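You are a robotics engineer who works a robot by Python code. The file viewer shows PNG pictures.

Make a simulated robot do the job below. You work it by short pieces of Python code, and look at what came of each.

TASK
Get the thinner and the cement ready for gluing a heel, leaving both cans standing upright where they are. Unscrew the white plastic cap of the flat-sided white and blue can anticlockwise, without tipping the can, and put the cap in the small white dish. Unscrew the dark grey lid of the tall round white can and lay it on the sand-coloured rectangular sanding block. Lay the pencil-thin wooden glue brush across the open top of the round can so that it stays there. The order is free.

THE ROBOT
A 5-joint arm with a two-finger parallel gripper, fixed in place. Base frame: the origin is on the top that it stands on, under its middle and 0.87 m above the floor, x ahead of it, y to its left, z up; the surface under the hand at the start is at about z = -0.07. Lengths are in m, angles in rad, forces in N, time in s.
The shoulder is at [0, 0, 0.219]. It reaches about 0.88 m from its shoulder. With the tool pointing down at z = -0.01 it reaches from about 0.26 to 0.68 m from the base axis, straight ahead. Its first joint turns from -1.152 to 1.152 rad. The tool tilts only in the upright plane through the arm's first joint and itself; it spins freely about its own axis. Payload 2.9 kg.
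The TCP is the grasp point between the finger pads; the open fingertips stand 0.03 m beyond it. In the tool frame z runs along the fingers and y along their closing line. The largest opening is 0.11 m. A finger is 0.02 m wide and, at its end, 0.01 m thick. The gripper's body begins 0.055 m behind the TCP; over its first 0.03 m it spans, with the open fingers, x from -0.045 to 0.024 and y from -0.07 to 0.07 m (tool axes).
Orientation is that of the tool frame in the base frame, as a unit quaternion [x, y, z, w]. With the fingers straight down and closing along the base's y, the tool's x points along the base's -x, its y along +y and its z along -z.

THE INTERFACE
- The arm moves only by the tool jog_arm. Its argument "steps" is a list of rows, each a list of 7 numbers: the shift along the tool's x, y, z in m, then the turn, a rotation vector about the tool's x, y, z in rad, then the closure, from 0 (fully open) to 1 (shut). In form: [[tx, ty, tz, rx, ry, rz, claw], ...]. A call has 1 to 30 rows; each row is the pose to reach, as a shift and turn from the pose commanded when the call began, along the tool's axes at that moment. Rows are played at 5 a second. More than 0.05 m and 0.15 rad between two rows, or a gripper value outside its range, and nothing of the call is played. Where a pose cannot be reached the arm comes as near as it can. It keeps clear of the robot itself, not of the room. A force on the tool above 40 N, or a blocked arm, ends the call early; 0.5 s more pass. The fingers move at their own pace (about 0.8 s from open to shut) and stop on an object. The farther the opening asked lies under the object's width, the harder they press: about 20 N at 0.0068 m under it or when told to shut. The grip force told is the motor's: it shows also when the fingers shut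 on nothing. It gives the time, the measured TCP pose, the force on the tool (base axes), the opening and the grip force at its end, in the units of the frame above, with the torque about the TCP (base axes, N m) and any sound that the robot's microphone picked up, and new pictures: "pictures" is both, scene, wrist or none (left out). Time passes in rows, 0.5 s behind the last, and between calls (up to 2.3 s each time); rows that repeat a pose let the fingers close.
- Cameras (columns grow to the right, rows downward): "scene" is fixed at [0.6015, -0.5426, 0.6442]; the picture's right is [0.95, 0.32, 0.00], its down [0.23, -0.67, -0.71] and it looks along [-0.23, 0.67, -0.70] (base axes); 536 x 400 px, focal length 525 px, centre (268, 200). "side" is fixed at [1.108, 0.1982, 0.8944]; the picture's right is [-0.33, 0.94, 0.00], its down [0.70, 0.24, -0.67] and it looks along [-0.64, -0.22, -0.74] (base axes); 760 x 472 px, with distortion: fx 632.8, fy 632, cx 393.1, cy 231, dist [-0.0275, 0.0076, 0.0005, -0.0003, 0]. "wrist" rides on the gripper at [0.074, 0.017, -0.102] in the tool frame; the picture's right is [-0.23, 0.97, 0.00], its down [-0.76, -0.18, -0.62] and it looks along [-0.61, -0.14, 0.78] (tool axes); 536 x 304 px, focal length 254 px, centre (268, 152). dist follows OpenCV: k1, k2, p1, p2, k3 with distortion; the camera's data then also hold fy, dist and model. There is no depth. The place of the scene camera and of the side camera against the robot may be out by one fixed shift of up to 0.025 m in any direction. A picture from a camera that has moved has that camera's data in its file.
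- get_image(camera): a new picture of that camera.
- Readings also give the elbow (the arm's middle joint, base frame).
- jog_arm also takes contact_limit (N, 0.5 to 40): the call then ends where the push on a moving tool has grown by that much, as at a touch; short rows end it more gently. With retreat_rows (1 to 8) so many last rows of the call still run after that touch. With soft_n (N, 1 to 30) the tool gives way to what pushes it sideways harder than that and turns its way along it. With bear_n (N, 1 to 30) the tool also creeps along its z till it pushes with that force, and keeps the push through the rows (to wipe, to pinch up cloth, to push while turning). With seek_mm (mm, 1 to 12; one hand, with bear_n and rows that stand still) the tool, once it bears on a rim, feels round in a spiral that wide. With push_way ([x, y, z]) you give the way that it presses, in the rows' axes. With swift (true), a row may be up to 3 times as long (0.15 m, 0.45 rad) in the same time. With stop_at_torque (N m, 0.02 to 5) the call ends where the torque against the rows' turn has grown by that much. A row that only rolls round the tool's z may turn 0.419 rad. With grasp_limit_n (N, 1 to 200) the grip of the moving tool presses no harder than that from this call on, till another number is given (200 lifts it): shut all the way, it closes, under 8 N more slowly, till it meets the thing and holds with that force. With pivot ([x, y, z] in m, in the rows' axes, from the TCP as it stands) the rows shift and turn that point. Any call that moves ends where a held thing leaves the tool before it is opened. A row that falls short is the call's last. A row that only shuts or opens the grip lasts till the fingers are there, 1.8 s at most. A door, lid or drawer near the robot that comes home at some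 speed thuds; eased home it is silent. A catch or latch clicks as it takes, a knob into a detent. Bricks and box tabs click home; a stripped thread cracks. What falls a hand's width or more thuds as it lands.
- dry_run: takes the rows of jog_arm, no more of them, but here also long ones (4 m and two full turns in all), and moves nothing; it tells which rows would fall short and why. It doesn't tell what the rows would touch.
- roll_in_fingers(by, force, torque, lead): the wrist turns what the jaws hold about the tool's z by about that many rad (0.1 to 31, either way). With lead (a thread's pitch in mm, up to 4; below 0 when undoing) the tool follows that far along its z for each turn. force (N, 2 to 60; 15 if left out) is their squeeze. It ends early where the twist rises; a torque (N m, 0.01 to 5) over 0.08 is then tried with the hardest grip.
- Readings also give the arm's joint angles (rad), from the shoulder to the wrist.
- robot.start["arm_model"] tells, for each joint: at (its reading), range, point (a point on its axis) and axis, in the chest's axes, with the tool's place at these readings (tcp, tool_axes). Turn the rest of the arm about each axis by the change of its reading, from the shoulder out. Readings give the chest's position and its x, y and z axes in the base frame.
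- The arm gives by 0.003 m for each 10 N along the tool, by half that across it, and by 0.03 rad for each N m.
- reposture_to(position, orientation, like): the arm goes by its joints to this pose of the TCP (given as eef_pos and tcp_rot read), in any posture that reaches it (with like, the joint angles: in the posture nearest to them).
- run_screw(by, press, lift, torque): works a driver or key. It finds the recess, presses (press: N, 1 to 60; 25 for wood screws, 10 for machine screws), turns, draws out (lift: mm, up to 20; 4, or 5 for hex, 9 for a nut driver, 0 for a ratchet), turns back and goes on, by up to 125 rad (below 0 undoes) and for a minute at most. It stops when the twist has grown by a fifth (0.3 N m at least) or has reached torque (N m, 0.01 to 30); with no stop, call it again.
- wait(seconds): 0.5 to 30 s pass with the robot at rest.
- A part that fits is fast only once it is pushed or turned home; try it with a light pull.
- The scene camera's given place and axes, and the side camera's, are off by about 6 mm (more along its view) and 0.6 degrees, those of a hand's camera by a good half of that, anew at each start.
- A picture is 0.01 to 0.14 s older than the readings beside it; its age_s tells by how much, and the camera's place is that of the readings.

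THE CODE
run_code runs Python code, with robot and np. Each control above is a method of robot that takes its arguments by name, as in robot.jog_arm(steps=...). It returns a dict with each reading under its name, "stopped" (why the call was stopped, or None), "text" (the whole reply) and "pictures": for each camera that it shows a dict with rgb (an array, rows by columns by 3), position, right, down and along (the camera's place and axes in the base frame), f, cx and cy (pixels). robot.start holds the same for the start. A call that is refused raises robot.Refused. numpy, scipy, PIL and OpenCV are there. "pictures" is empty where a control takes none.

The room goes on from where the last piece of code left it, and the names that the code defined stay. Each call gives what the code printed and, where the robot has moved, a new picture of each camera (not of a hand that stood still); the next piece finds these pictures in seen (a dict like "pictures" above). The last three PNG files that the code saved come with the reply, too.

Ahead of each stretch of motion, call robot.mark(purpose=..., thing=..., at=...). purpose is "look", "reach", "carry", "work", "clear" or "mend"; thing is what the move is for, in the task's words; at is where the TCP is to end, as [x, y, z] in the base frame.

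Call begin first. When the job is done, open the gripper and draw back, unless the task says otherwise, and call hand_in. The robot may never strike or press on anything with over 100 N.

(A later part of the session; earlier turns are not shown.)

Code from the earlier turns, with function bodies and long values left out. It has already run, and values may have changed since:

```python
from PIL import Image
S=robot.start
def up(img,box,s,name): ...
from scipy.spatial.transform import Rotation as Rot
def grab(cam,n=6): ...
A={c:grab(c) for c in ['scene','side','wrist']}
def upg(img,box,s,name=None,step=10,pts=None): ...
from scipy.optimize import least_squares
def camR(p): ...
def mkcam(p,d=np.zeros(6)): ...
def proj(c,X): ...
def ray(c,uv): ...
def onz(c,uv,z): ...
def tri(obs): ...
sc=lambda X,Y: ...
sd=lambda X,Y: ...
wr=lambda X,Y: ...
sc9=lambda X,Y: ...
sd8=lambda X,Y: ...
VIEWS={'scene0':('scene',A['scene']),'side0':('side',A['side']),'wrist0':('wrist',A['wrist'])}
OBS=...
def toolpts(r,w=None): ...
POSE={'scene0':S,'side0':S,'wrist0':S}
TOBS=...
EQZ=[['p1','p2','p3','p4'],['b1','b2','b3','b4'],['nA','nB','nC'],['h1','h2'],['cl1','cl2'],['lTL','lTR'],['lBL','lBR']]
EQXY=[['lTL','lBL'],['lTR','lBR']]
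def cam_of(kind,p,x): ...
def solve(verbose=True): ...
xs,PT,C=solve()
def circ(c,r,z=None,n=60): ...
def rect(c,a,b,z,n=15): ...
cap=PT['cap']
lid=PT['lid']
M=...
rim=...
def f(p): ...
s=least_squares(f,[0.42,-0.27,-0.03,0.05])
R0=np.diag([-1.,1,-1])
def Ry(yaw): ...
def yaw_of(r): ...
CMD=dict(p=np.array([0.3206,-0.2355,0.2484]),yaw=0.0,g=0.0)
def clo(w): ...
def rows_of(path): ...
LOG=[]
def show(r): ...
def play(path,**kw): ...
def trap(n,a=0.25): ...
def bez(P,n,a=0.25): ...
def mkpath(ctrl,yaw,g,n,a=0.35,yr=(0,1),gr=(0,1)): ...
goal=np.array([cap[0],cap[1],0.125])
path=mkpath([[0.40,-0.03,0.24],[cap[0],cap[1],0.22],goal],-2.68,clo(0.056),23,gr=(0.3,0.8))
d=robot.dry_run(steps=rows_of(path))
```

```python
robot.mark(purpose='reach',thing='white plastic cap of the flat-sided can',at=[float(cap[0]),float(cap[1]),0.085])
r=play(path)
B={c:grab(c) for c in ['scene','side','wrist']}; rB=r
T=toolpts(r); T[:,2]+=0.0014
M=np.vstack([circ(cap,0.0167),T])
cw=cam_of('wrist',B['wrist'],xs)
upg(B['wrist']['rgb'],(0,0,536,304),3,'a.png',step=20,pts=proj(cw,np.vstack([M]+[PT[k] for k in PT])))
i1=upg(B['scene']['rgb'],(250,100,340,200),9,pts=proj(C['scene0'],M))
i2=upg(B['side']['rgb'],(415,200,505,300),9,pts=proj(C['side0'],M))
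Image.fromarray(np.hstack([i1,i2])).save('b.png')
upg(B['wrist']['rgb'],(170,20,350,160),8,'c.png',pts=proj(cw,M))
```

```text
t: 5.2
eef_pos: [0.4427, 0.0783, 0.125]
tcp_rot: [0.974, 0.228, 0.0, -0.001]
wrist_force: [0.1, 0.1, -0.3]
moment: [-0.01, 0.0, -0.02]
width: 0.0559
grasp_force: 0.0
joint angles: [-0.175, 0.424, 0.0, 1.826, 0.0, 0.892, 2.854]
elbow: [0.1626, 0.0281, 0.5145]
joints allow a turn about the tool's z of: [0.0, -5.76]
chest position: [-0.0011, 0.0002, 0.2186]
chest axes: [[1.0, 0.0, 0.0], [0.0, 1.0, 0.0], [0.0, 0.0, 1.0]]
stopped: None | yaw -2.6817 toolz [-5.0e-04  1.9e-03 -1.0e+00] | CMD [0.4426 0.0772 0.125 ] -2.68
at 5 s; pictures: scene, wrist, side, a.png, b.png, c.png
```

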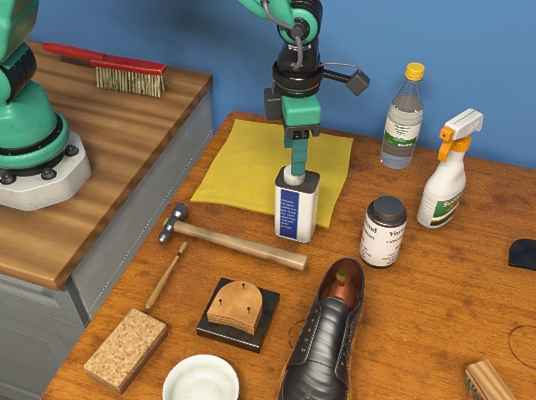

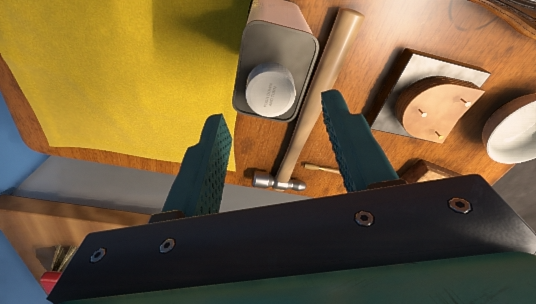

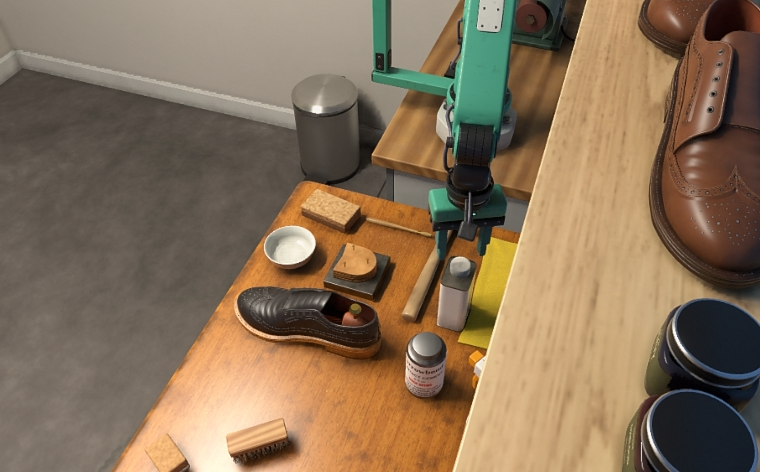

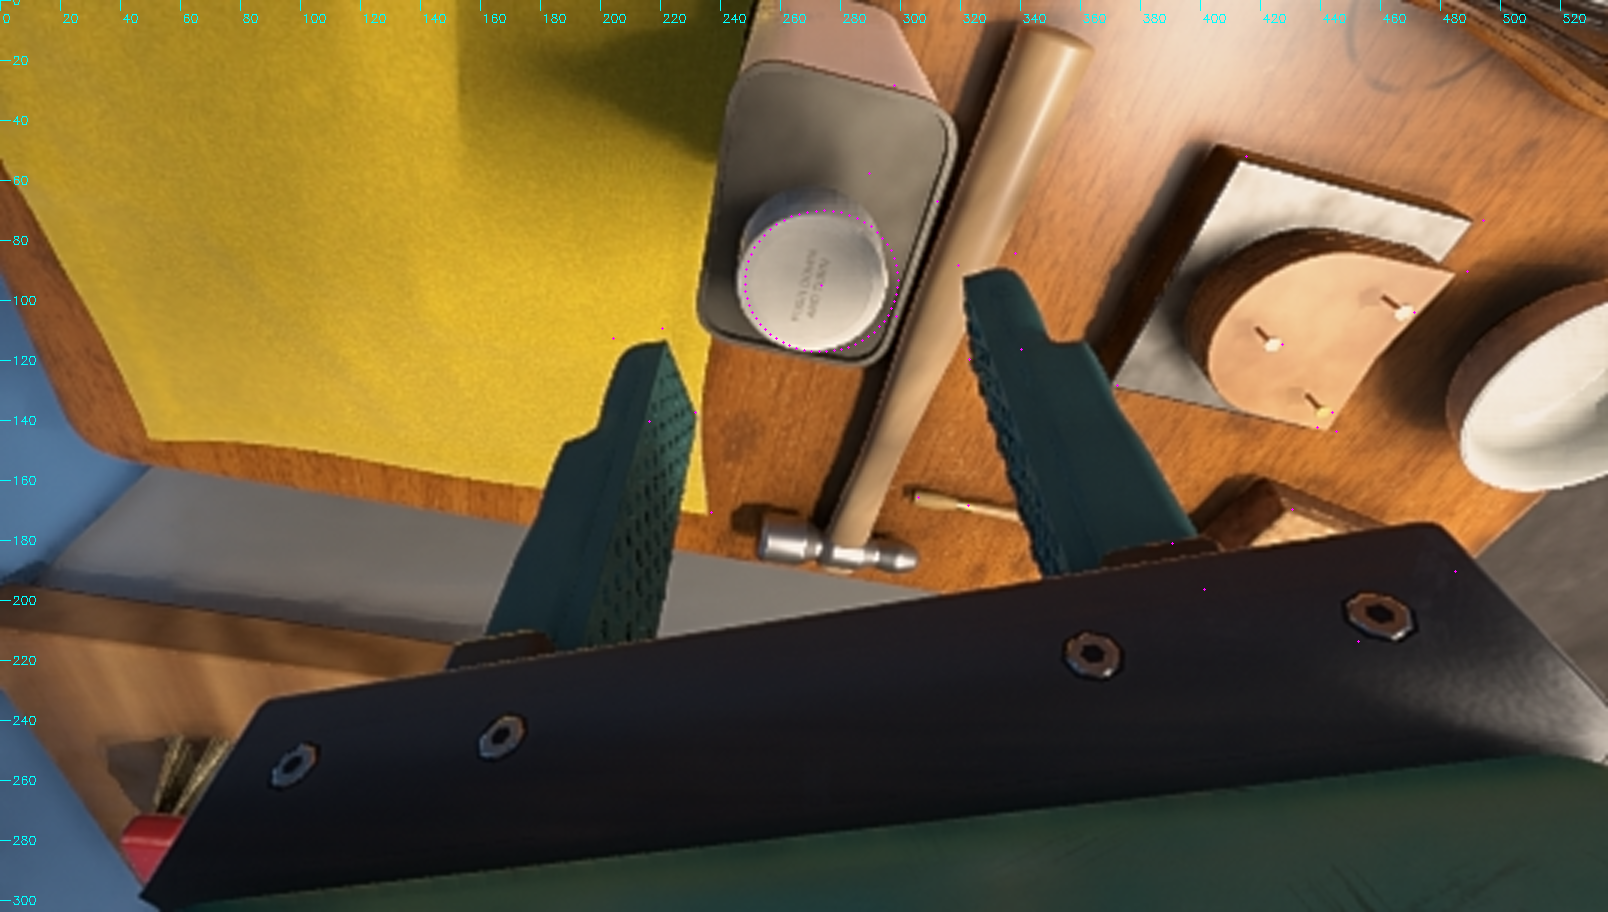

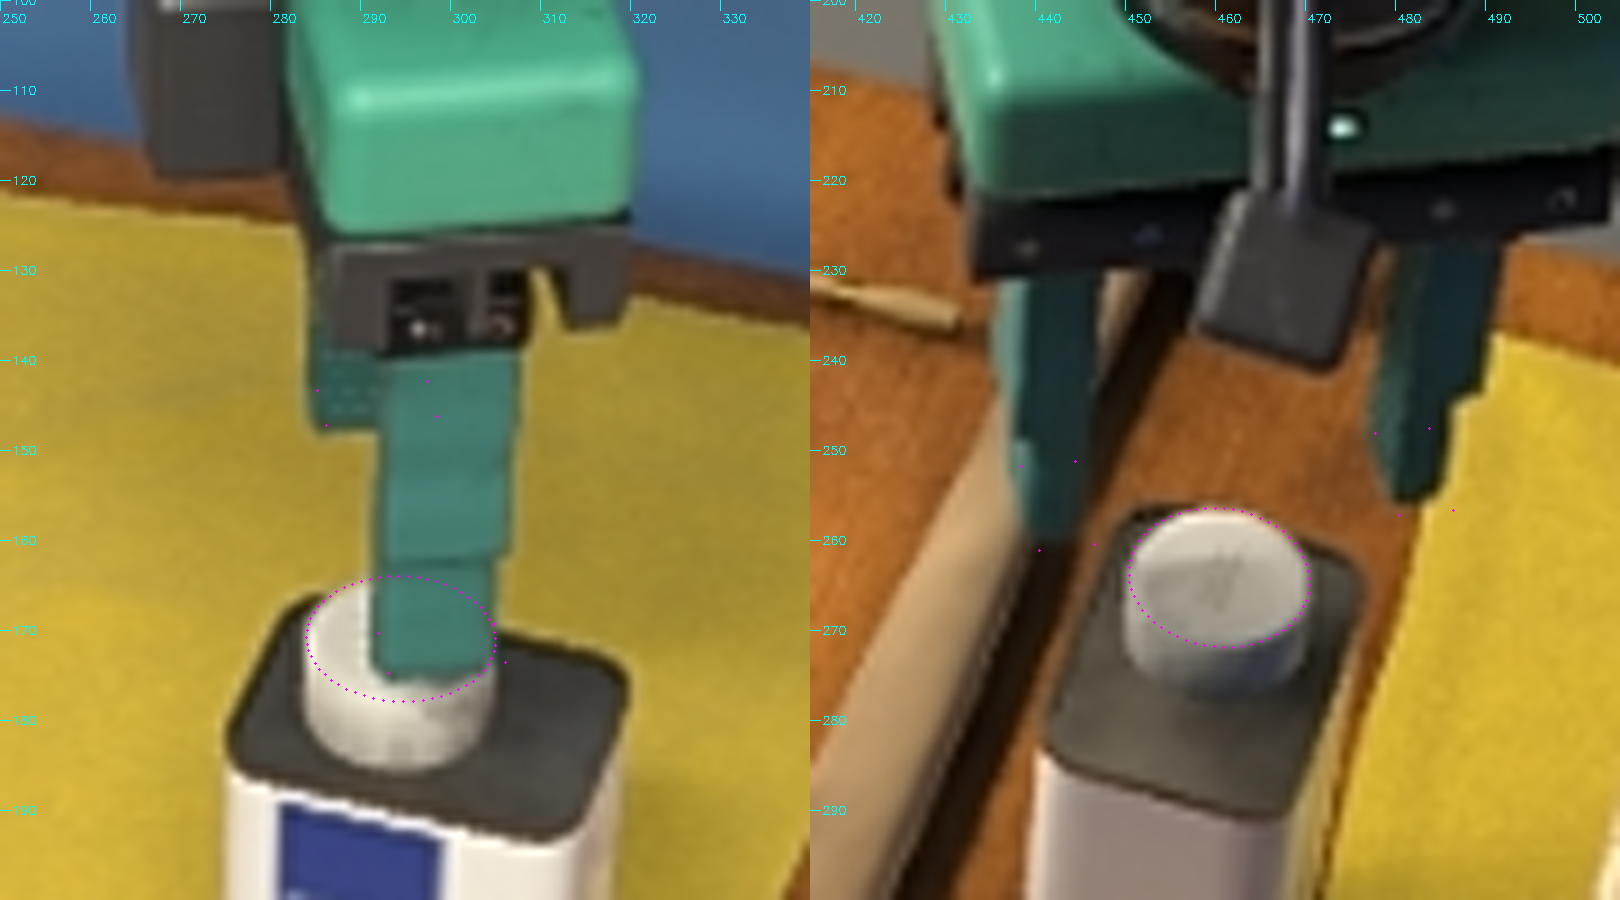

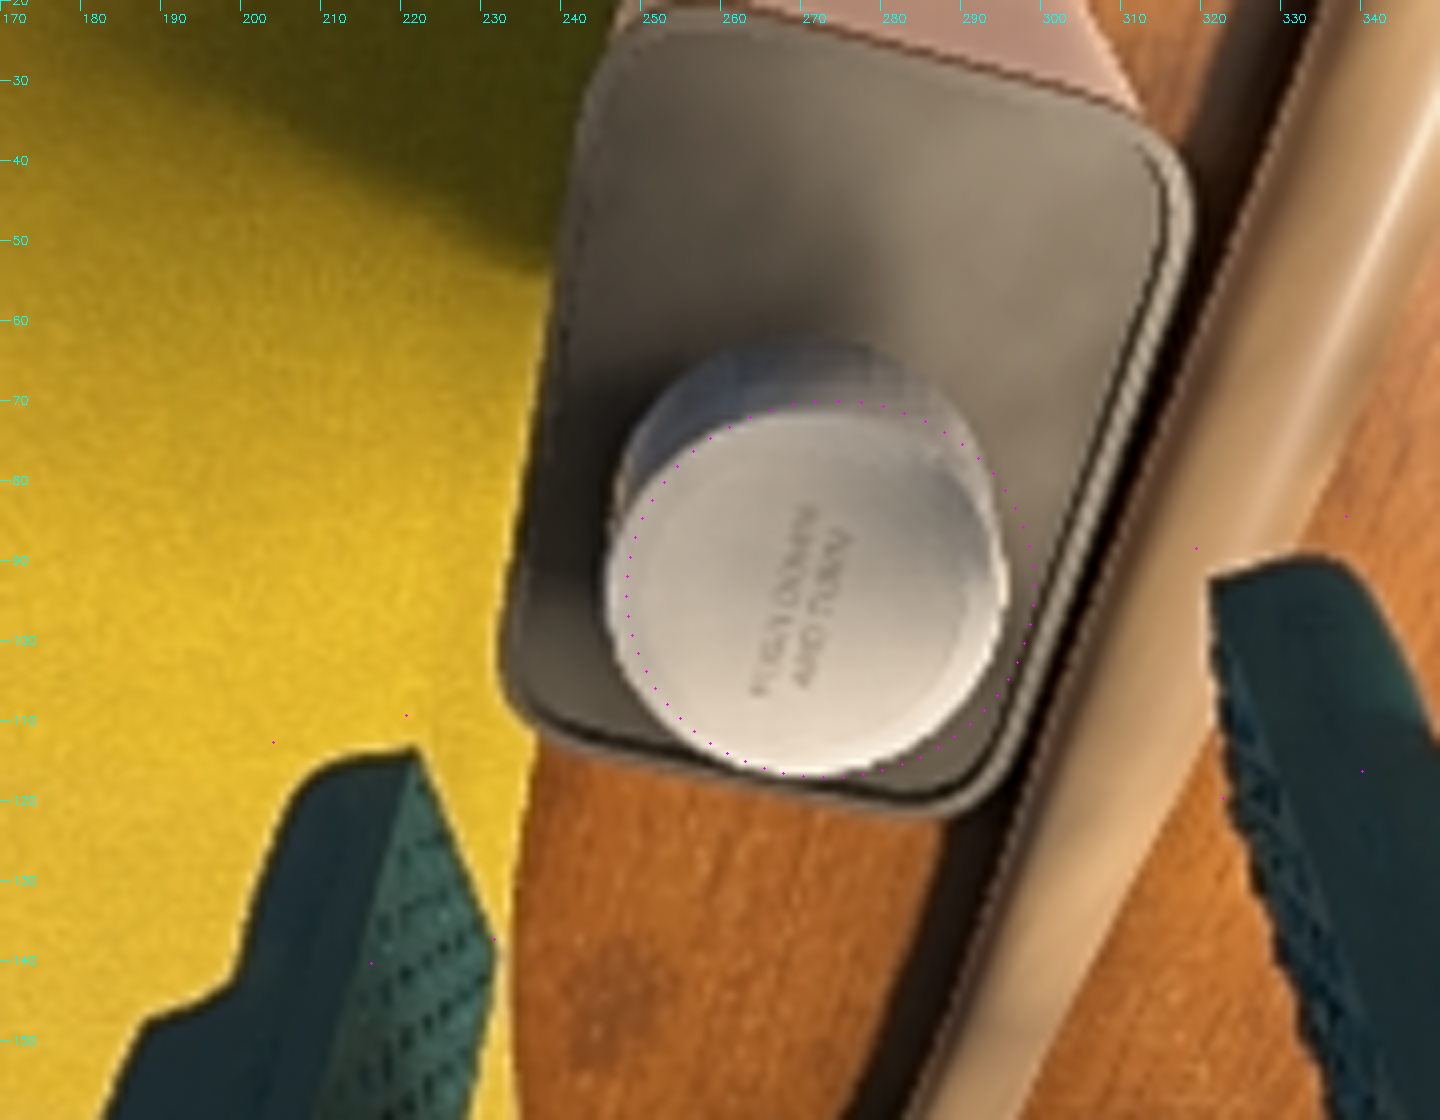

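```python
for c in B: VIEWS[c+'1']=(c,B[c]); POSE[c+'1']=rB
w3=lambda X,Y:('wrist1',(X/3,Y/3)); w8=lambda X,Y:('wrist1',(170+X/8,20+Y/8))
for k,o in {'nA':w3(1273,345),'nC':w3(1404,313),'nB':w3(1323,412),'p2':w3(1239,160),'p3':w3(1473,221),'p1':w3(1112,385),'h2':w3(1455,273),'h1':w3(1327,431),'cl1':w3(707,514),'ferr':w3(963,505),'btip':w3(915,497),'cap':w8(807,597)}.items(): OBS[k].append(o)
TOBS+=[('wrist1',1,-1,0,w8(415,747)[1],.7),('wrist1',-1,-1,0,w8(497,955)[1],.7),('wrist1',1,1,0,w8(1209,578)[1],.7),
('scene1',-1,-1,0,(250+314/9,100+433/9),.7),('scene1',-1,1,1,(250+376/9,100+684/9),1),('scene1',1,1,1,(250+495/9,100+676/9),1),
('side1',1,1,0,(415+(1077-810)/9,200+542/9),.7),('side1',1,-1,0,(415+(1392-810)/9,200+506/9),.7)]
xs,PT,C=solve()
cap=PT['cap'];lid=PT['lid']
for n,sx,sy,o,uv,sg in TOBS:
    q=POSE[n]; R=Rot.from_quat(q['tcp_rot']).as_matrix()
    Xw=np.array(q['eef_pos'])+R@np.array([sx*(0.01+xs[22]),sy*(q['width']/2+0.009*o),0.03+xs[21]])
    print(n,sx,sy,o,(proj(C[n],Xw)[0]-uv).round(1))
for q,p in((S,A['wrist']),(rB,B['wrist'])):
    R=Rot.from_quat(q['tcp_rot']).as_matrix(); print(R.T@(p['position']-np.array(q['eef_pos'])), R.T@p['along'])
M=np.vstack([circ(cap,0.0165),circ(cap,0.0165,cap[2]-0.016)])
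upg(B['wrist']['rgb'],(170,20,350,160),8,'c.png',pts=proj(C['wrist1'],M))
```

```text
cost 40.07812788598203
[[ 0.0003 -0.0014  0.0121  0.0006  0.0004  0.0028]
 [-0.003   0.0004 -0.0007  0.0027 -0.0008 -0.0032]
 [-0.0042 -0.0016  0.0016  0.0002  0.0053 -0.002 ]] [ 0.0067  0.0012 -0.0086 -0.0018 -0.0005]
nA [ 0.4188 -0.0984 -0.0144] [0.4 0.4 2. ] [[-0.1, 0.1], [0.3, 0.0], [-0.0, 0.0], [0.1, -0.0]]
nB [ 0.397  -0.1354 -0.0146] [0.4 0.4 2.1] [[0.0, 0.1], [0.1, -0.0], [0.1, 0.0], [0.1, 0.1]]
nC [ 0.4407 -0.1353 -0.0143] [0.4 0.5 2. ] [[-0.1, 0.0], [0.2, 0.2], [-0.0, 0.0], [0.1, -0.0]]
p1 [ 0.3702 -0.0725 -0.0506] [0.5 0.5 2.1] [[-0.0, 0.5], [0.1, 0.3], [0.1, -0.1], [-0.3, 0.2]]
p2 [ 0.4677 -0.0711 -0.051 ] [0.5 0.6 2.1] [[-0.4, -0.6], [-0.7, -0.3], [-0.1, -0.4]]
p3 [ 0.4681 -0.1688 -0.0506] [0.4 0.5 2.1] [[-0.3, -0.1], [-0.0, 0.5], [0.0, -0.1], [0.1, -0.0]]
p4 [ 0.3704 -0.17   -0.0508] [0.6 0.6 2.2] [[-0.2, 0.4], [0.2, -0.2], [0.4, 0.2]]
h1 [ 0.3835 -0.1544 -0.0261] [0.5 0.5 2.1] [[0.3, 0.0], [0.2, -0.2], [-0.2, -0.3], [0.1, -0.1]]
h2 [ 0.455  -0.1534 -0.0262] [0.4 0.5 2.1] [[-0.4, 0.3], [0.1, -0.2], [0.7, -0.1], [0.2, -0.2]]
b1 [ 0.269  -0.1723 -0.0425] [1.  0.8 2.3] [[-0.1, 0.1], [0.1, 0.2]]
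b2 [ 0.3294 -0.1823 -0.043 ] [0.6 0.6 2.3] [[0.0, -0.1], [0.2, -0.2], [-0.1, 0.2]]
b3 [ 0.3112 -0.2894 -0.0428] [0.7 0.7 2.3] [[-0.3, -0.3], [-0.3, 0.5], [0.0, 0.1]]
b4 [ 0.2504 -0.2789 -0.0426] [1.1 0.9 2.3] [[-0.1, 0.1], [0.1, 0.1]]
ferr [ 0.2803 -0.0411 -0.0621] [1.1 0.6 2.5] [[0.2, 0.3], [0.1, -0.1], [-0.1, 0.2]]
btip [ 0.2806 -0.0149 -0.061 ] [1.2 0.7 2.5] [[0.4, 0.4], [-0.1, -0.3], [-0.3, 0.2]]
bend [ 0.2799 -0.1561 -0.0623] [1.2 0.9 2.7] [[0.1, 0.2], [0.1, -0.2]]
cl1 [ 0.2411  0.0844 -0.0661] [1.4 0.7 2.6] [[-0.2, -0.1], [-0.3, 0.1], [-0.2, -0.1]]
cl2 [ 0.5042  0.1014 -0.0662] [1.  1.  2.5] [[-0.3, -0.5], [-0.3, 0.3]]
cap [0.443  0.0794 0.0706] [0.6 0.3 2.1] [[0.2, 0.1], [0.2, 0.1], [0.1, 0.1]]
lid [0.5984 0.0705 0.051 ] [0.8 0.9 2.3] [[-0.0, -0.0], [-0.0, 0.0]]
lTL [0.4281 0.0562 0.047 ] [0.6 0.9 2.2] [[0.0, -0.1], [-0.1, 0.1]]
lTR [0.459  0.0562 0.047 ] [0.6 0.9 2.2] [[0.0, -0.3], [-0.2, 0.0]]
lBL [ 0.4282  0.0561 -0.0639] [0.6 0.9 2.4] [[0.1, -0.1], [-0.0, -0.2]]
lBR [ 0.459   0.0561 -0.064 ] [0.6 0.9 2.4] [[-0.0, 0.0], [0.1, -0.0]]
wrist0 1 -1 0 [0.4 1. ]
wrist0 -1 -1 0 [0.4 1.3]
wrist0 1 1 0 [0.1 1.8]
wrist0 -1 1 0 [-0.1  0.5]
scene0 1 1 0 [-0.1  0.7]
scene0 -1 1 0 [-0.3  0.7]
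scene0 -1 -1 0 [ 0.3 -0.5]
scene0 -1 -1 1 [ 0.8 -0.5]
scene0 1 -1 1 [ 0.6 -0.7]
side0 -1 -1 0 [-0.1 -0.1]
side0 1 -1 0 [0.3 0.1]
side0 -1 1 0 [-0.7 -0.2]
side0 -1 1 1 [-1.1 -0.2]
side0 1 1 1 [-0.9  0.1]
wrist1 1 -1 0 [-0.2 -2.1]
wrist1 -1 -1 0 [-0.1 -1.5]
wrist1 1 1 0 [-1.2 -1.5]
scene1 -1 -1 0 [ 1.1 -0.1]
scene1 -1 1 1 [ 1.  -1.1]
scene1 1 1 1 [ 0.2 -1.3]
side1 1 1 0 [ 0.8 -0.4]
side1 1 -1 0 [-0.5  0.4]
[ 0.07519421  0.01729421 -0.10298539] [-0.6054349  -0.1408349   0.78329567]
[ 0.07309774  0.01723684 -0.10200045] [-0.60775917 -0.13952967  0.78179623]
at 5 s; pictures: c.png
```

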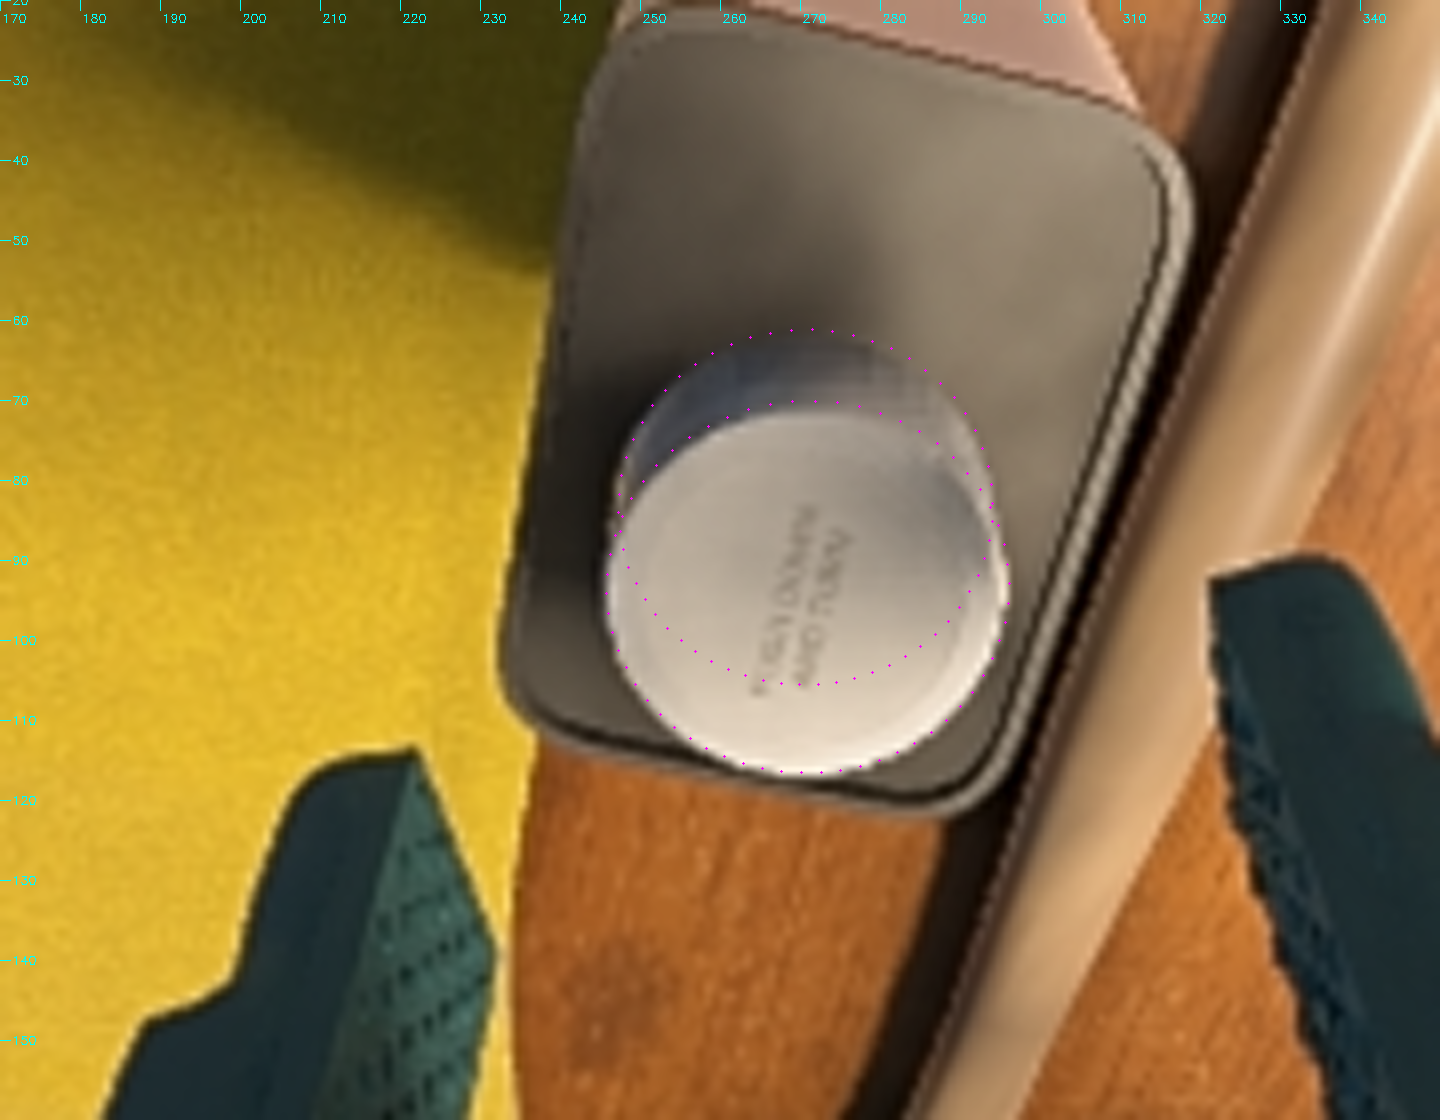

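```python
Rm=Rot.from_matrix([Ry(0).T@camR(A['wrist']),Ry(-2.68).T@camR(B['wrist'])]); print((Rm[0].inv()*Rm[1]).as_rotvec()); Rm=Rm.mean().as_matrix()
tm=np.array([0.0742,0.0172,-0.1024])
def pose_from_cam(p,w):
    R=camR(p)@Rm.T; return dict(eef_pos=p['position']-R@tm,tcp_rot=Rot.from_matrix(R).as_quat(),width=w)
for c in B: POSE[c+'0']=pose_from_cam(A['wrist'],0.110); POSE[c+'1']=pose_from_cam(B['wrist'],0.056)
print(POSE['wrist0'],POSE['wrist1'])
print(S['pictures']['wrist']['position'],A['wrist']['position'],seen['wrist']['position'],B['wrist']['position'])
xs,PT,C=solve()
cap=PT['cap'];lid=PT['lid']
def tres():
  for n,sx,sy,o,uv,sg in TOBS:
    q=POSE[n]; R=Rot.from_quat(q['tcp_rot']).as_matrix()
    Xw=np.array(q['eef_pos'])+R@np.array([sx*(0.01+xs[22]),sy*(q['width']/2+0.009*o),0.03+xs[21]])
    print(n,sx,sy,o,(proj(C[n],Xw)[0]-uv).round(1))
tres()
```

```text
[-6.21957284e-05  3.68194551e-04  9.32786734e-04]
{'eef_pos': array([ 0.31939104, -0.23562408,  0.24849756]), 'tcp_rot': array([-1.24918308e-04,  9.99999968e-01, -2.08087660e-04, -6.47329507e-05]), 'width': 0.11} {'eef_pos': array([0.44180771, 0.07742757, 0.12460245]), 'tcp_rot': array([ 9.73513086e-01,  2.28631195e-01, -1.54158903e-05,  2.17377965e-04]), 'width': 0.056}
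[ 0.2452 -0.2184  0.3509] [ 0.2452 -0.2184  0.3509] [0.5159 0.0951 0.227 ] [0.5159 0.0951 0.227 ]
cost 27.125050041698145
[[ 0.     -0.0019  0.0141 -0.002   0.0035  0.0024]
 [-0.0036  0.0004 -0.0007 -0.0001 -0.     -0.0007]
 [-0.0035 -0.0017  0.0015  0.0008  0.0029 -0.0005]] [ 0.0045  0.0002 -0.0064 -0.0016 -0.0004]
nA [ 0.4187 -0.0985 -0.0145] [0.4 0.4 2. ] [[-0.0, 0.1], [0.3, 0.1], [-0.0, 0.0], [0.1, 0.1]]
nB [ 0.3968 -0.1354 -0.0147] [0.4 0.4 2. ] [[0.1, 0.1], [0.2, 0.0], [0.0, -0.0], [0.1, 0.1]]
nC [ 0.4405 -0.1354 -0.0144] [0.4 0.4 2. ] [[-0.0, 0.1], [0.2, 0.3], [-0.0, -0.0], [0.1, 0.1]]
p1 [ 0.3702 -0.0725 -0.0508] [0.5 0.5 2.1] [[0.0, 0.5], [0.0, 0.3], [0.1, -0.1], [-0.3, 0.2]]
p2 [ 0.4677 -0.0713 -0.0512] [0.4 0.6 2.1] [[-0.3, -0.5], [-0.7, -0.2], [-0.1, -0.3]]
p3 [ 0.4678 -0.169  -0.0507] [0.4 0.5 2.1] [[-0.2, -0.1], [0.0, 0.6], [0.0, -0.1], [0.1, 0.1]]
p4 [ 0.3702 -0.17   -0.0509] [0.6 0.6 2.1] [[-0.1, 0.4], [0.2, -0.2], [0.3, 0.2]]
h1 [ 0.3833 -0.1544 -0.0262] [0.5 0.5 2.1] [[0.4, 0.0], [0.2, -0.1], [-0.2, -0.4], [0.2, -0.0]]
h2 [ 0.4547 -0.1535 -0.0263] [0.4 0.5 2.1] [[-0.3, 0.4], [0.1, -0.1], [0.7, -0.2], [0.2, -0.1]]
b1 [ 0.2687 -0.1722 -0.0429] [1.  0.8 2.3] [[-0.1, 0.1], [0.1, 0.2]]
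b2 [ 0.3291 -0.1822 -0.0433] [0.6 0.6 2.2] [[0.1, -0.1], [0.2, -0.2], [-0.2, 0.1]]
b3 [ 0.3107 -0.2893 -0.0431] [0.7 0.7 2.3] [[-0.3, -0.3], [-0.2, 0.5], [-0.0, 0.1]]
b4 [ 0.2499 -0.2787 -0.043 ] [1.1 0.9 2.3] [[-0.0, 0.1], [0.1, 0.1]]
ferr [ 0.2802 -0.041  -0.0627] [1.1 0.6 2.4] [[0.2, 0.2], [0.1, -0.1], [-0.1, 0.2]]
btip [ 0.2806 -0.0147 -0.0616] [1.1 0.6 2.5] [[0.4, 0.4], [-0.1, -0.3], [-0.3, 0.2]]
bend [ 0.2796 -0.156  -0.0629] [1.2 0.9 2.7] [[0.1, 0.1], [0.1, -0.2]]
cl1 [ 0.2413  0.0846 -0.0667] [1.4 0.7 2.5] [[-0.2, -0.3], [-0.3, 0.0], [-0.1, -0.2]]
cl2 [ 0.5043  0.1012 -0.0667] [1.  0.9 2.5] [[-0.3, -0.4], [-0.3, 0.4]]
cap [0.4432 0.0791 0.0705] [0.6 0.3 2.1] [[0.4, 0.2], [0.0, 0.3], [-0.0, 0.3]]
lid [0.5983 0.0699 0.0513] [0.8 0.9 2.2] [[-0.0, -0.0], [-0.0, 0.0]]
lTL [0.4282 0.0557 0.0472] [0.6 0.9 2.2] [[0.1, -0.1], [-0.1, 0.0]]
lTR [0.459  0.0556 0.0472] [0.6 0.9 2.2] [[0.1, -0.3], [-0.2, 0.0]]
lBL [ 0.4283  0.0556 -0.0638] [0.6 0.9 2.4] [[0.1, -0.2], [-0.1, -0.2]]
lBR [ 0.4591  0.0556 -0.0639] [0.6 0.9 2.4] [[-0.1, 0.0], [0.1, -0.0]]
wrist0 1 -1 0 [-0.3 -0.2]
wrist0 -1 -1 0 [-0.1  0.4]
wrist0 1 1 0 [-0.1  0. ]
wrist0 -1 1 0 [-0.3 -0.8]
scene0 1 1 0 [-0.5  0.4]
scene0 -1 1 0 [-0.6  0.5]
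scene0 -1 -1 0 [ 0.4 -0.6]
scene0 -1 -1 1 [ 0.8 -0.5]
scene0 1 -1 1 [ 0.6 -0.8]
side0 -1 -1 0 [ 0.  -0.2]
side0 1 -1 0 [ 0.5 -0.1]
side0 -1 1 0 [-0.7 -0.5]
side0 -1 1 1 [-1.1 -0.5]
side0 1 1 1 [-0.8 -0.2]
wrist1 1 -1 0 [ 0.7 -0.4]
wrist1 -1 -1 0 [ 0.8 -0.1]
wrist1 1 1 0 [-1.   0.2]
scene1 -1 -1 0 [0.4 0.3]
scene1 -1 1 1 [ 0.5 -0.6]
scene1 1 1 1 [-0.3 -0.9]
side1 1 1 0 [ 0.5 -0.6]
side1 1 -1 0 [-0.8  0.2]
at 5 s; pictures: none, as the robot has not moved
```

```python
CMD['p']=np.array([0.4417,0.0773,0.1247])
def truepose(r=None):
    p=r['pictures']['wrist'] if r and 'wrist' in r['pictures'] else robot.get_image(camera='wrist')['pictures']['wrist']
    q=pose_from_cam(p,0); M=Rot.from_quat(q['tcp_rot']).as_matrix(); N=M@R0.T
    print('true tcp',q['eef_pos'].round(4),'yaw',round(np.arctan2(N[1,0],N[0,0]),4),'z',M[:,2].round(4)); return q['eef_pos']
g=np.array([cap[0],cap[1],0.0858])
robot.mark(purpose='reach',thing='white plastic cap of the flat-sided can',at=g.tolist())
path=mkpath([[g[0],g[1],0.11],g],-2.68,clo(0.048),5)
path+=[(g,-2.68,clo(0.036)),(g,-2.68,1.0),(g,-2.68,1.0)]
r=play(path,pictures='wrist'); truepose(r)
def views(name='b.png',b1=(250,130,340,250),b2=(415,220,505,340),s=8,pts=None,n=3):
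    a=grab('scene',n); b=grab('side',n)
    i1=upg(a['rgb'],b1,s,pts=None if pts is None else proj(C['scene0'],pts)); i2=upg(b['rgb'],b2,s,pts=None if pts is None else proj(C['side0'],pts))
    Image.fromarray(np.hstack([i1,i2])).save(name); return a,b
LBL=np.array([PT[k] for k in ['lTL','lTR','lBL','lBR']])
views(pts=LBL);
```

```text
max step 0.012 0.0
t: 8.1
eef_pos: [0.4441, 0.0801, 0.086]
tcp_rot: [0.974, 0.228, -0.001, -0.001]
wrist_force: [-0.8, 0.1, 0.3]
mean force: [-0.15, -0.02, -0.11]
moment: [0.0, -0.04, -0.02]
width: 0.0322
grasp_force: 19.6
joint angles: [-0.176, 0.497, 0.0, 1.847, 0.0, 0.799, 2.857]
elbow: [0.1852, 0.033, 0.5058]
joints allow a turn about the tool's z of: [0.0, -5.76]
chest position: [-0.0011, 0.0002, 0.2186]
chest axes: [[1.0, 0.0, 0.0], [0.0, 1.0, 0.0], [0.0, 0.0, 1.0]]
stopped: None | yaw -2.6817 toolz [-0.0024  0.0015 -1.    ] | CMD [0.4432 0.0791 0.0858] -2.68
true tcp [0.4429 0.0802 0.0856] yaw -2.6807 z [-1.2e-03  4.0e-04 -1.0e+00]
at 8 s; pictures: scene, wrist, side, b.png
```

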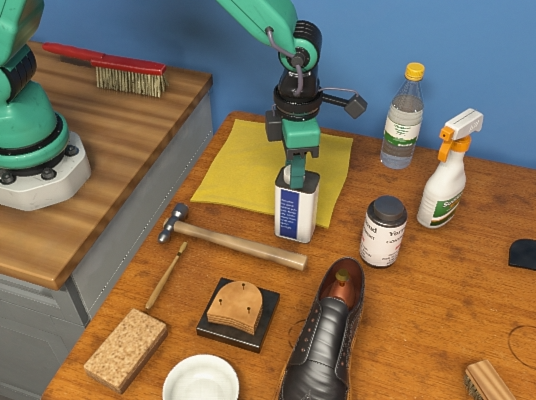

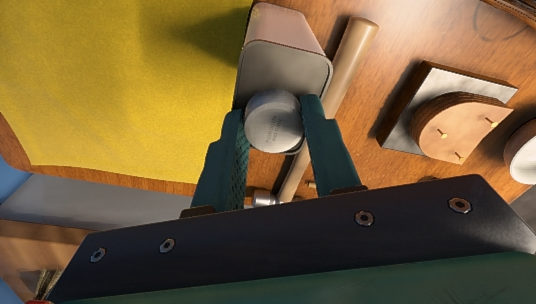

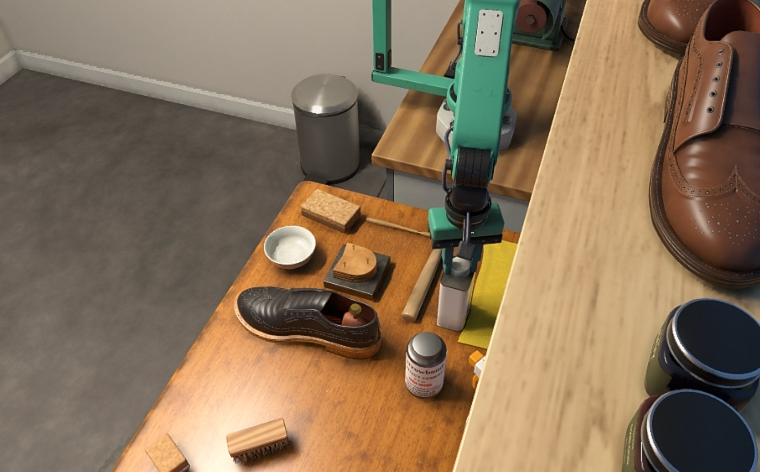

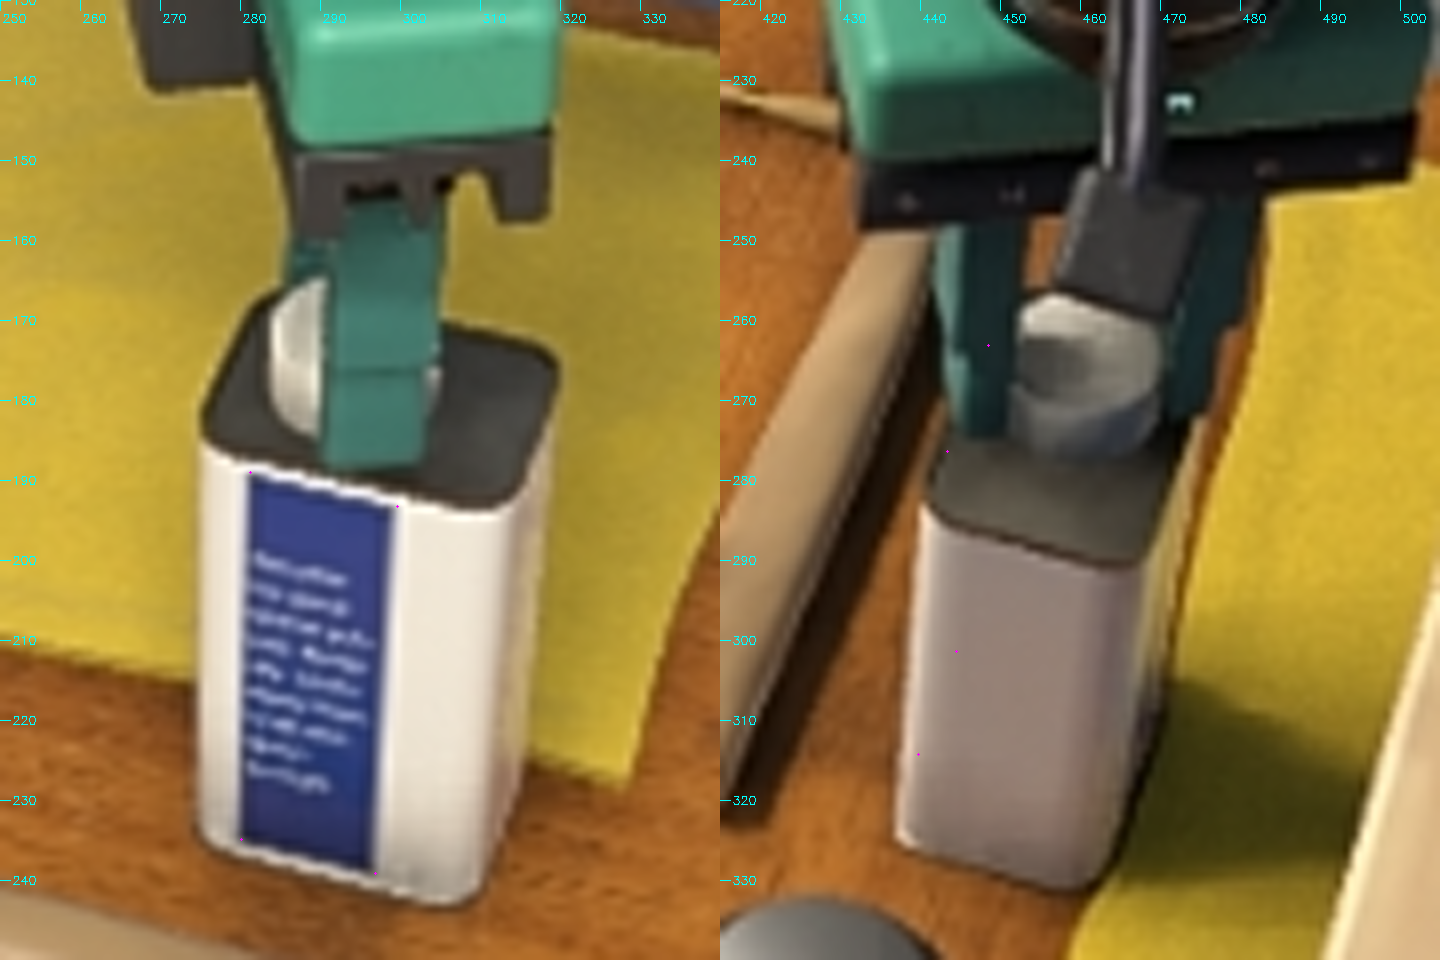

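```python
W1=grab('wrist',4)
def play(path,**kw):
    kw.setdefault('pictures','wrist')
    r=robot.jog_arm(steps=rows_of(path),**kw); LOG.append(r)
    p,y,g=path[-1]; tp=truepose(r)
    F=np.array(r.get('mean force',r['wrist_force']))
    if r['stopped']: CMD.update(p=tp-np.array([0,0,0.0003*F[2]]),yaw=yaw_of(r),g=g)
    elif 'bear_n' in kw: CMD.update(p=np.array([p[0],p[1],tp[2]-0.0003*F[2]]),yaw=y,g=g)
    else: CMD.update(p=np.array(p,float),yaw=y,g=g)
    show(r); return r
robot.mark(purpose='work',thing='white plastic cap of the flat-sided can',at=[float(cap[0]),float(cap[1]),0.084])
p=CMD['p'].copy(); y=CMD['yaw']
path=[(p,y,1.0)]*6+[(p,y+a,1.0) for a in (0.05,0.13,0.22,0.31,0.40,0.45)]
r=play(path,bear_n=22)
views(pts=LBL);
W2=grab('wrist',4)
Image.fromarray(np.hstack([upg(W1['rgb'],(210,20,350,170),6),upg(W2['rgb'],(210,20,350,170),6)])).save('c.png')
```

```text
true tcp [0.4451 0.0785 0.0835] yaw -2.2342 z [ 0.005   0.0011 -1.    ]
t: 11.2
eef_pos: [0.4453, 0.0799, 0.0852]
tcp_rot: [0.899, 0.439, 0.002, 0.0]
wrist_force: [-2.3, -2.6, 22.6]
moment: [-0.05, 0.07, -0.09]
width: 0.0322
grasp_force: 20.2
joint angles: [-0.176, 0.501, 0.0, 1.845, 0.0, 0.789, 2.41]
elbow: [0.1841, 0.0304, 0.5036]
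joints allow a turn about the tool's z of: [0.524, -5.411]
chest position: [-0.0011, 0.0002, 0.2186]
chest axes: [[1.0, 0.0, 0.0002], [0.0, 1.0, 0.0], [-0.0002, 0.0, 1.0]]
stopped: None | yaw -2.2331 toolz [ 0.0036  0.0018 -1.    ] | CMD [0.4432 0.0791 0.0767] -2.23
at 11 s; pictures: scene, wrist, side, b.png, c.png
```

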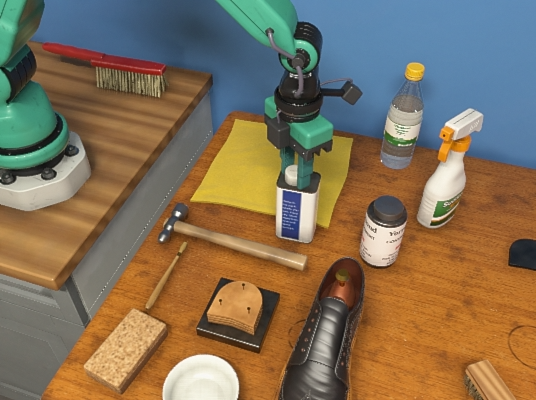

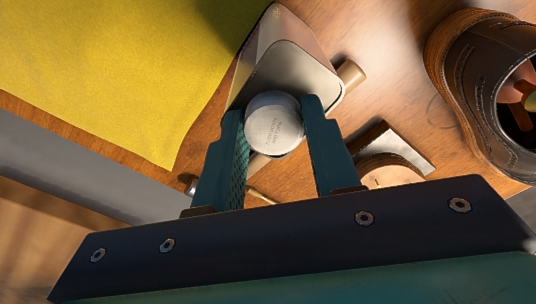

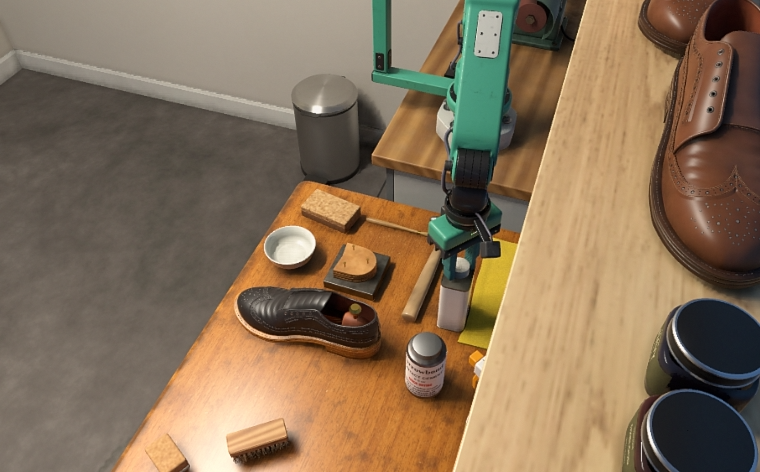

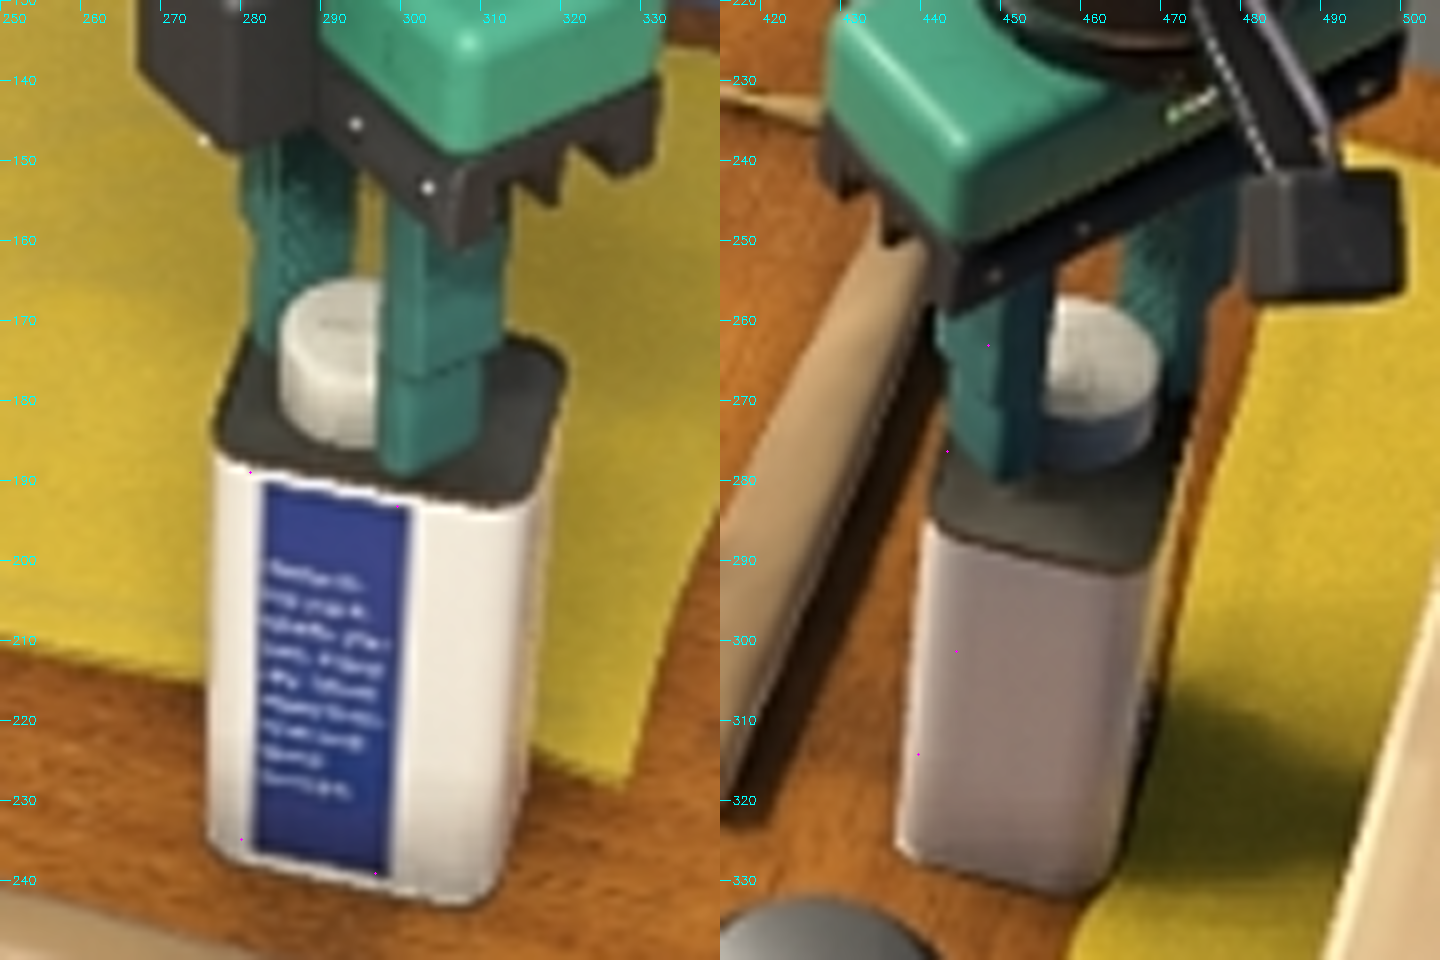

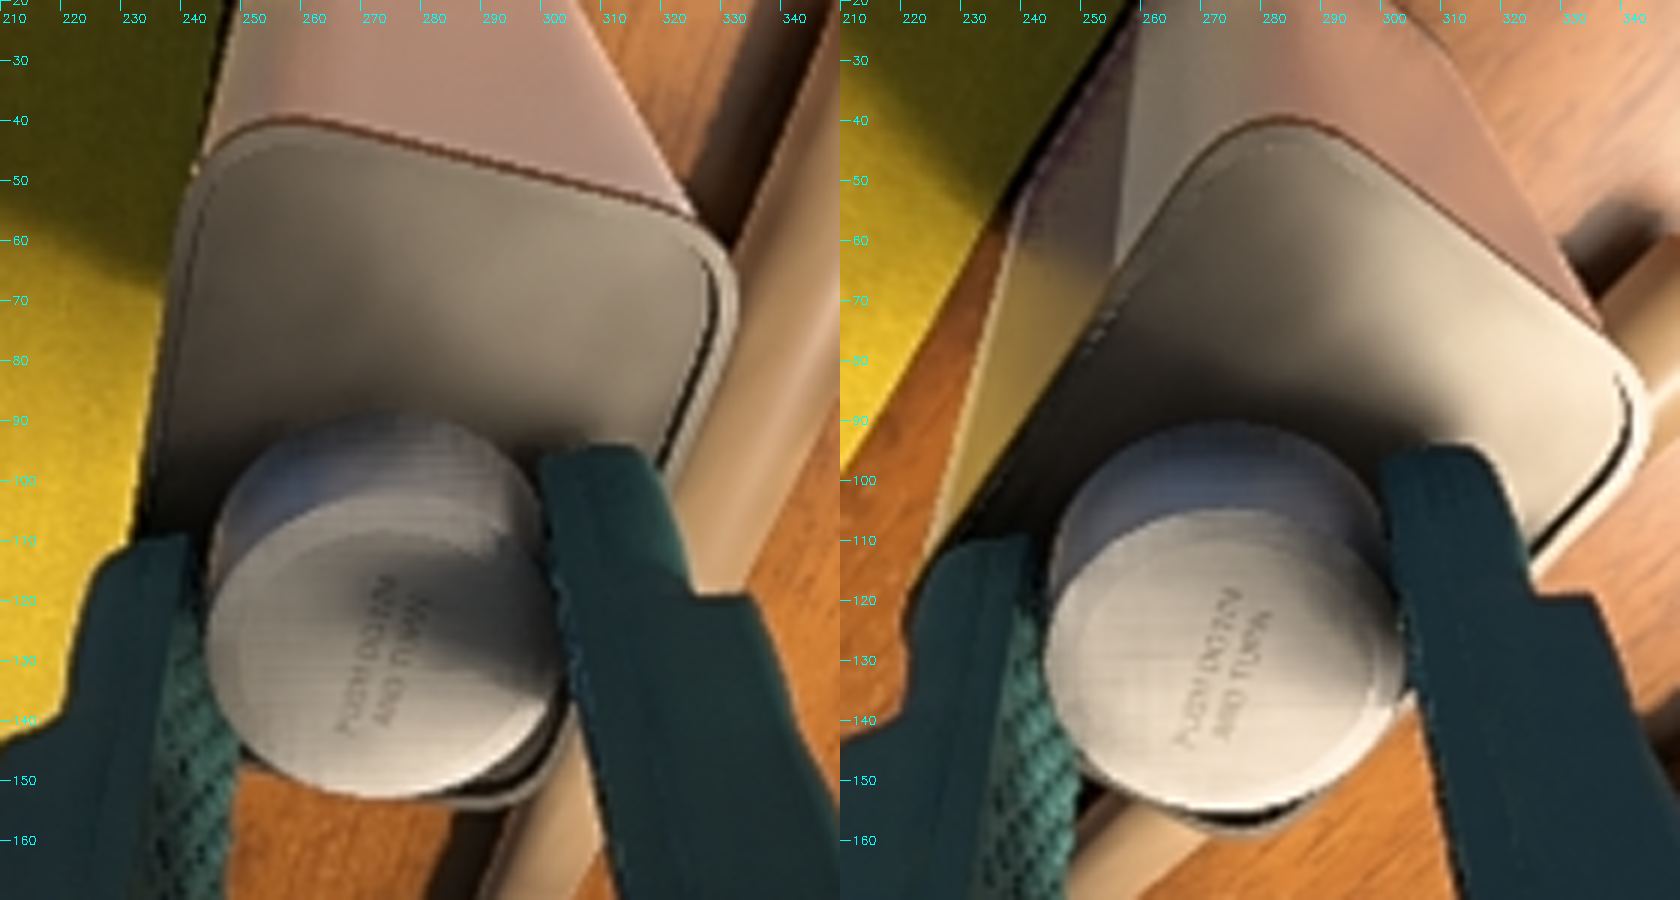

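```python
p=CMD['p'].copy(); y=CMD['yaw']
path=[(p,y+a,1.0) for a in 2.6*trap(10,0.15)]
r=play(path,bear_n=21,stop_at_torque=0.2)
views(pts=LBL);
W3=grab('wrist',4)
Image.fromarray(np.hstack([upg(W2['rgb'],(210,40,350,190),6),upg(W3['rgb'],(210,40,350,190),6)])).save('c.png')
```

```text
true tcp [0.4459 0.0805 0.0851] yaw 0.3631 z [ 4.e-03  2.e-04 -1.e+00]
t: 14.1
eef_pos: [0.4463, 0.0783, 0.0852]
tcp_rot: [-0.18, 0.984, 0.0, 0.003]
wrist_force: [-1.4, -3.1, 21.7]
moment: [-0.06, 0.03, -0.09]
width: 0.0322
grasp_force: 20.0
joint angles: [-0.176, 0.499, 0.0, 1.845, 0.0, 0.792, -0.187]
elbow: [0.1841, 0.0304, 0.5036]
joints allow a turn about the tool's z of: [3.142, -2.793]
chest position: [-0.0011, 0.0002, 0.2186]
chest axes: [[1.0, 0.0, 0.0002], [0.0, 1.0, 0.0], [-0.0002, 0.0, 1.0]]
stopped: None | yaw 0.3619 toolz [ 0.0059  0.0011 -1.    ] | CMD [0.4432 0.0791 0.0786] 0.37
at 14 s; pictures: scene, wrist, side, b.png, c.png
```

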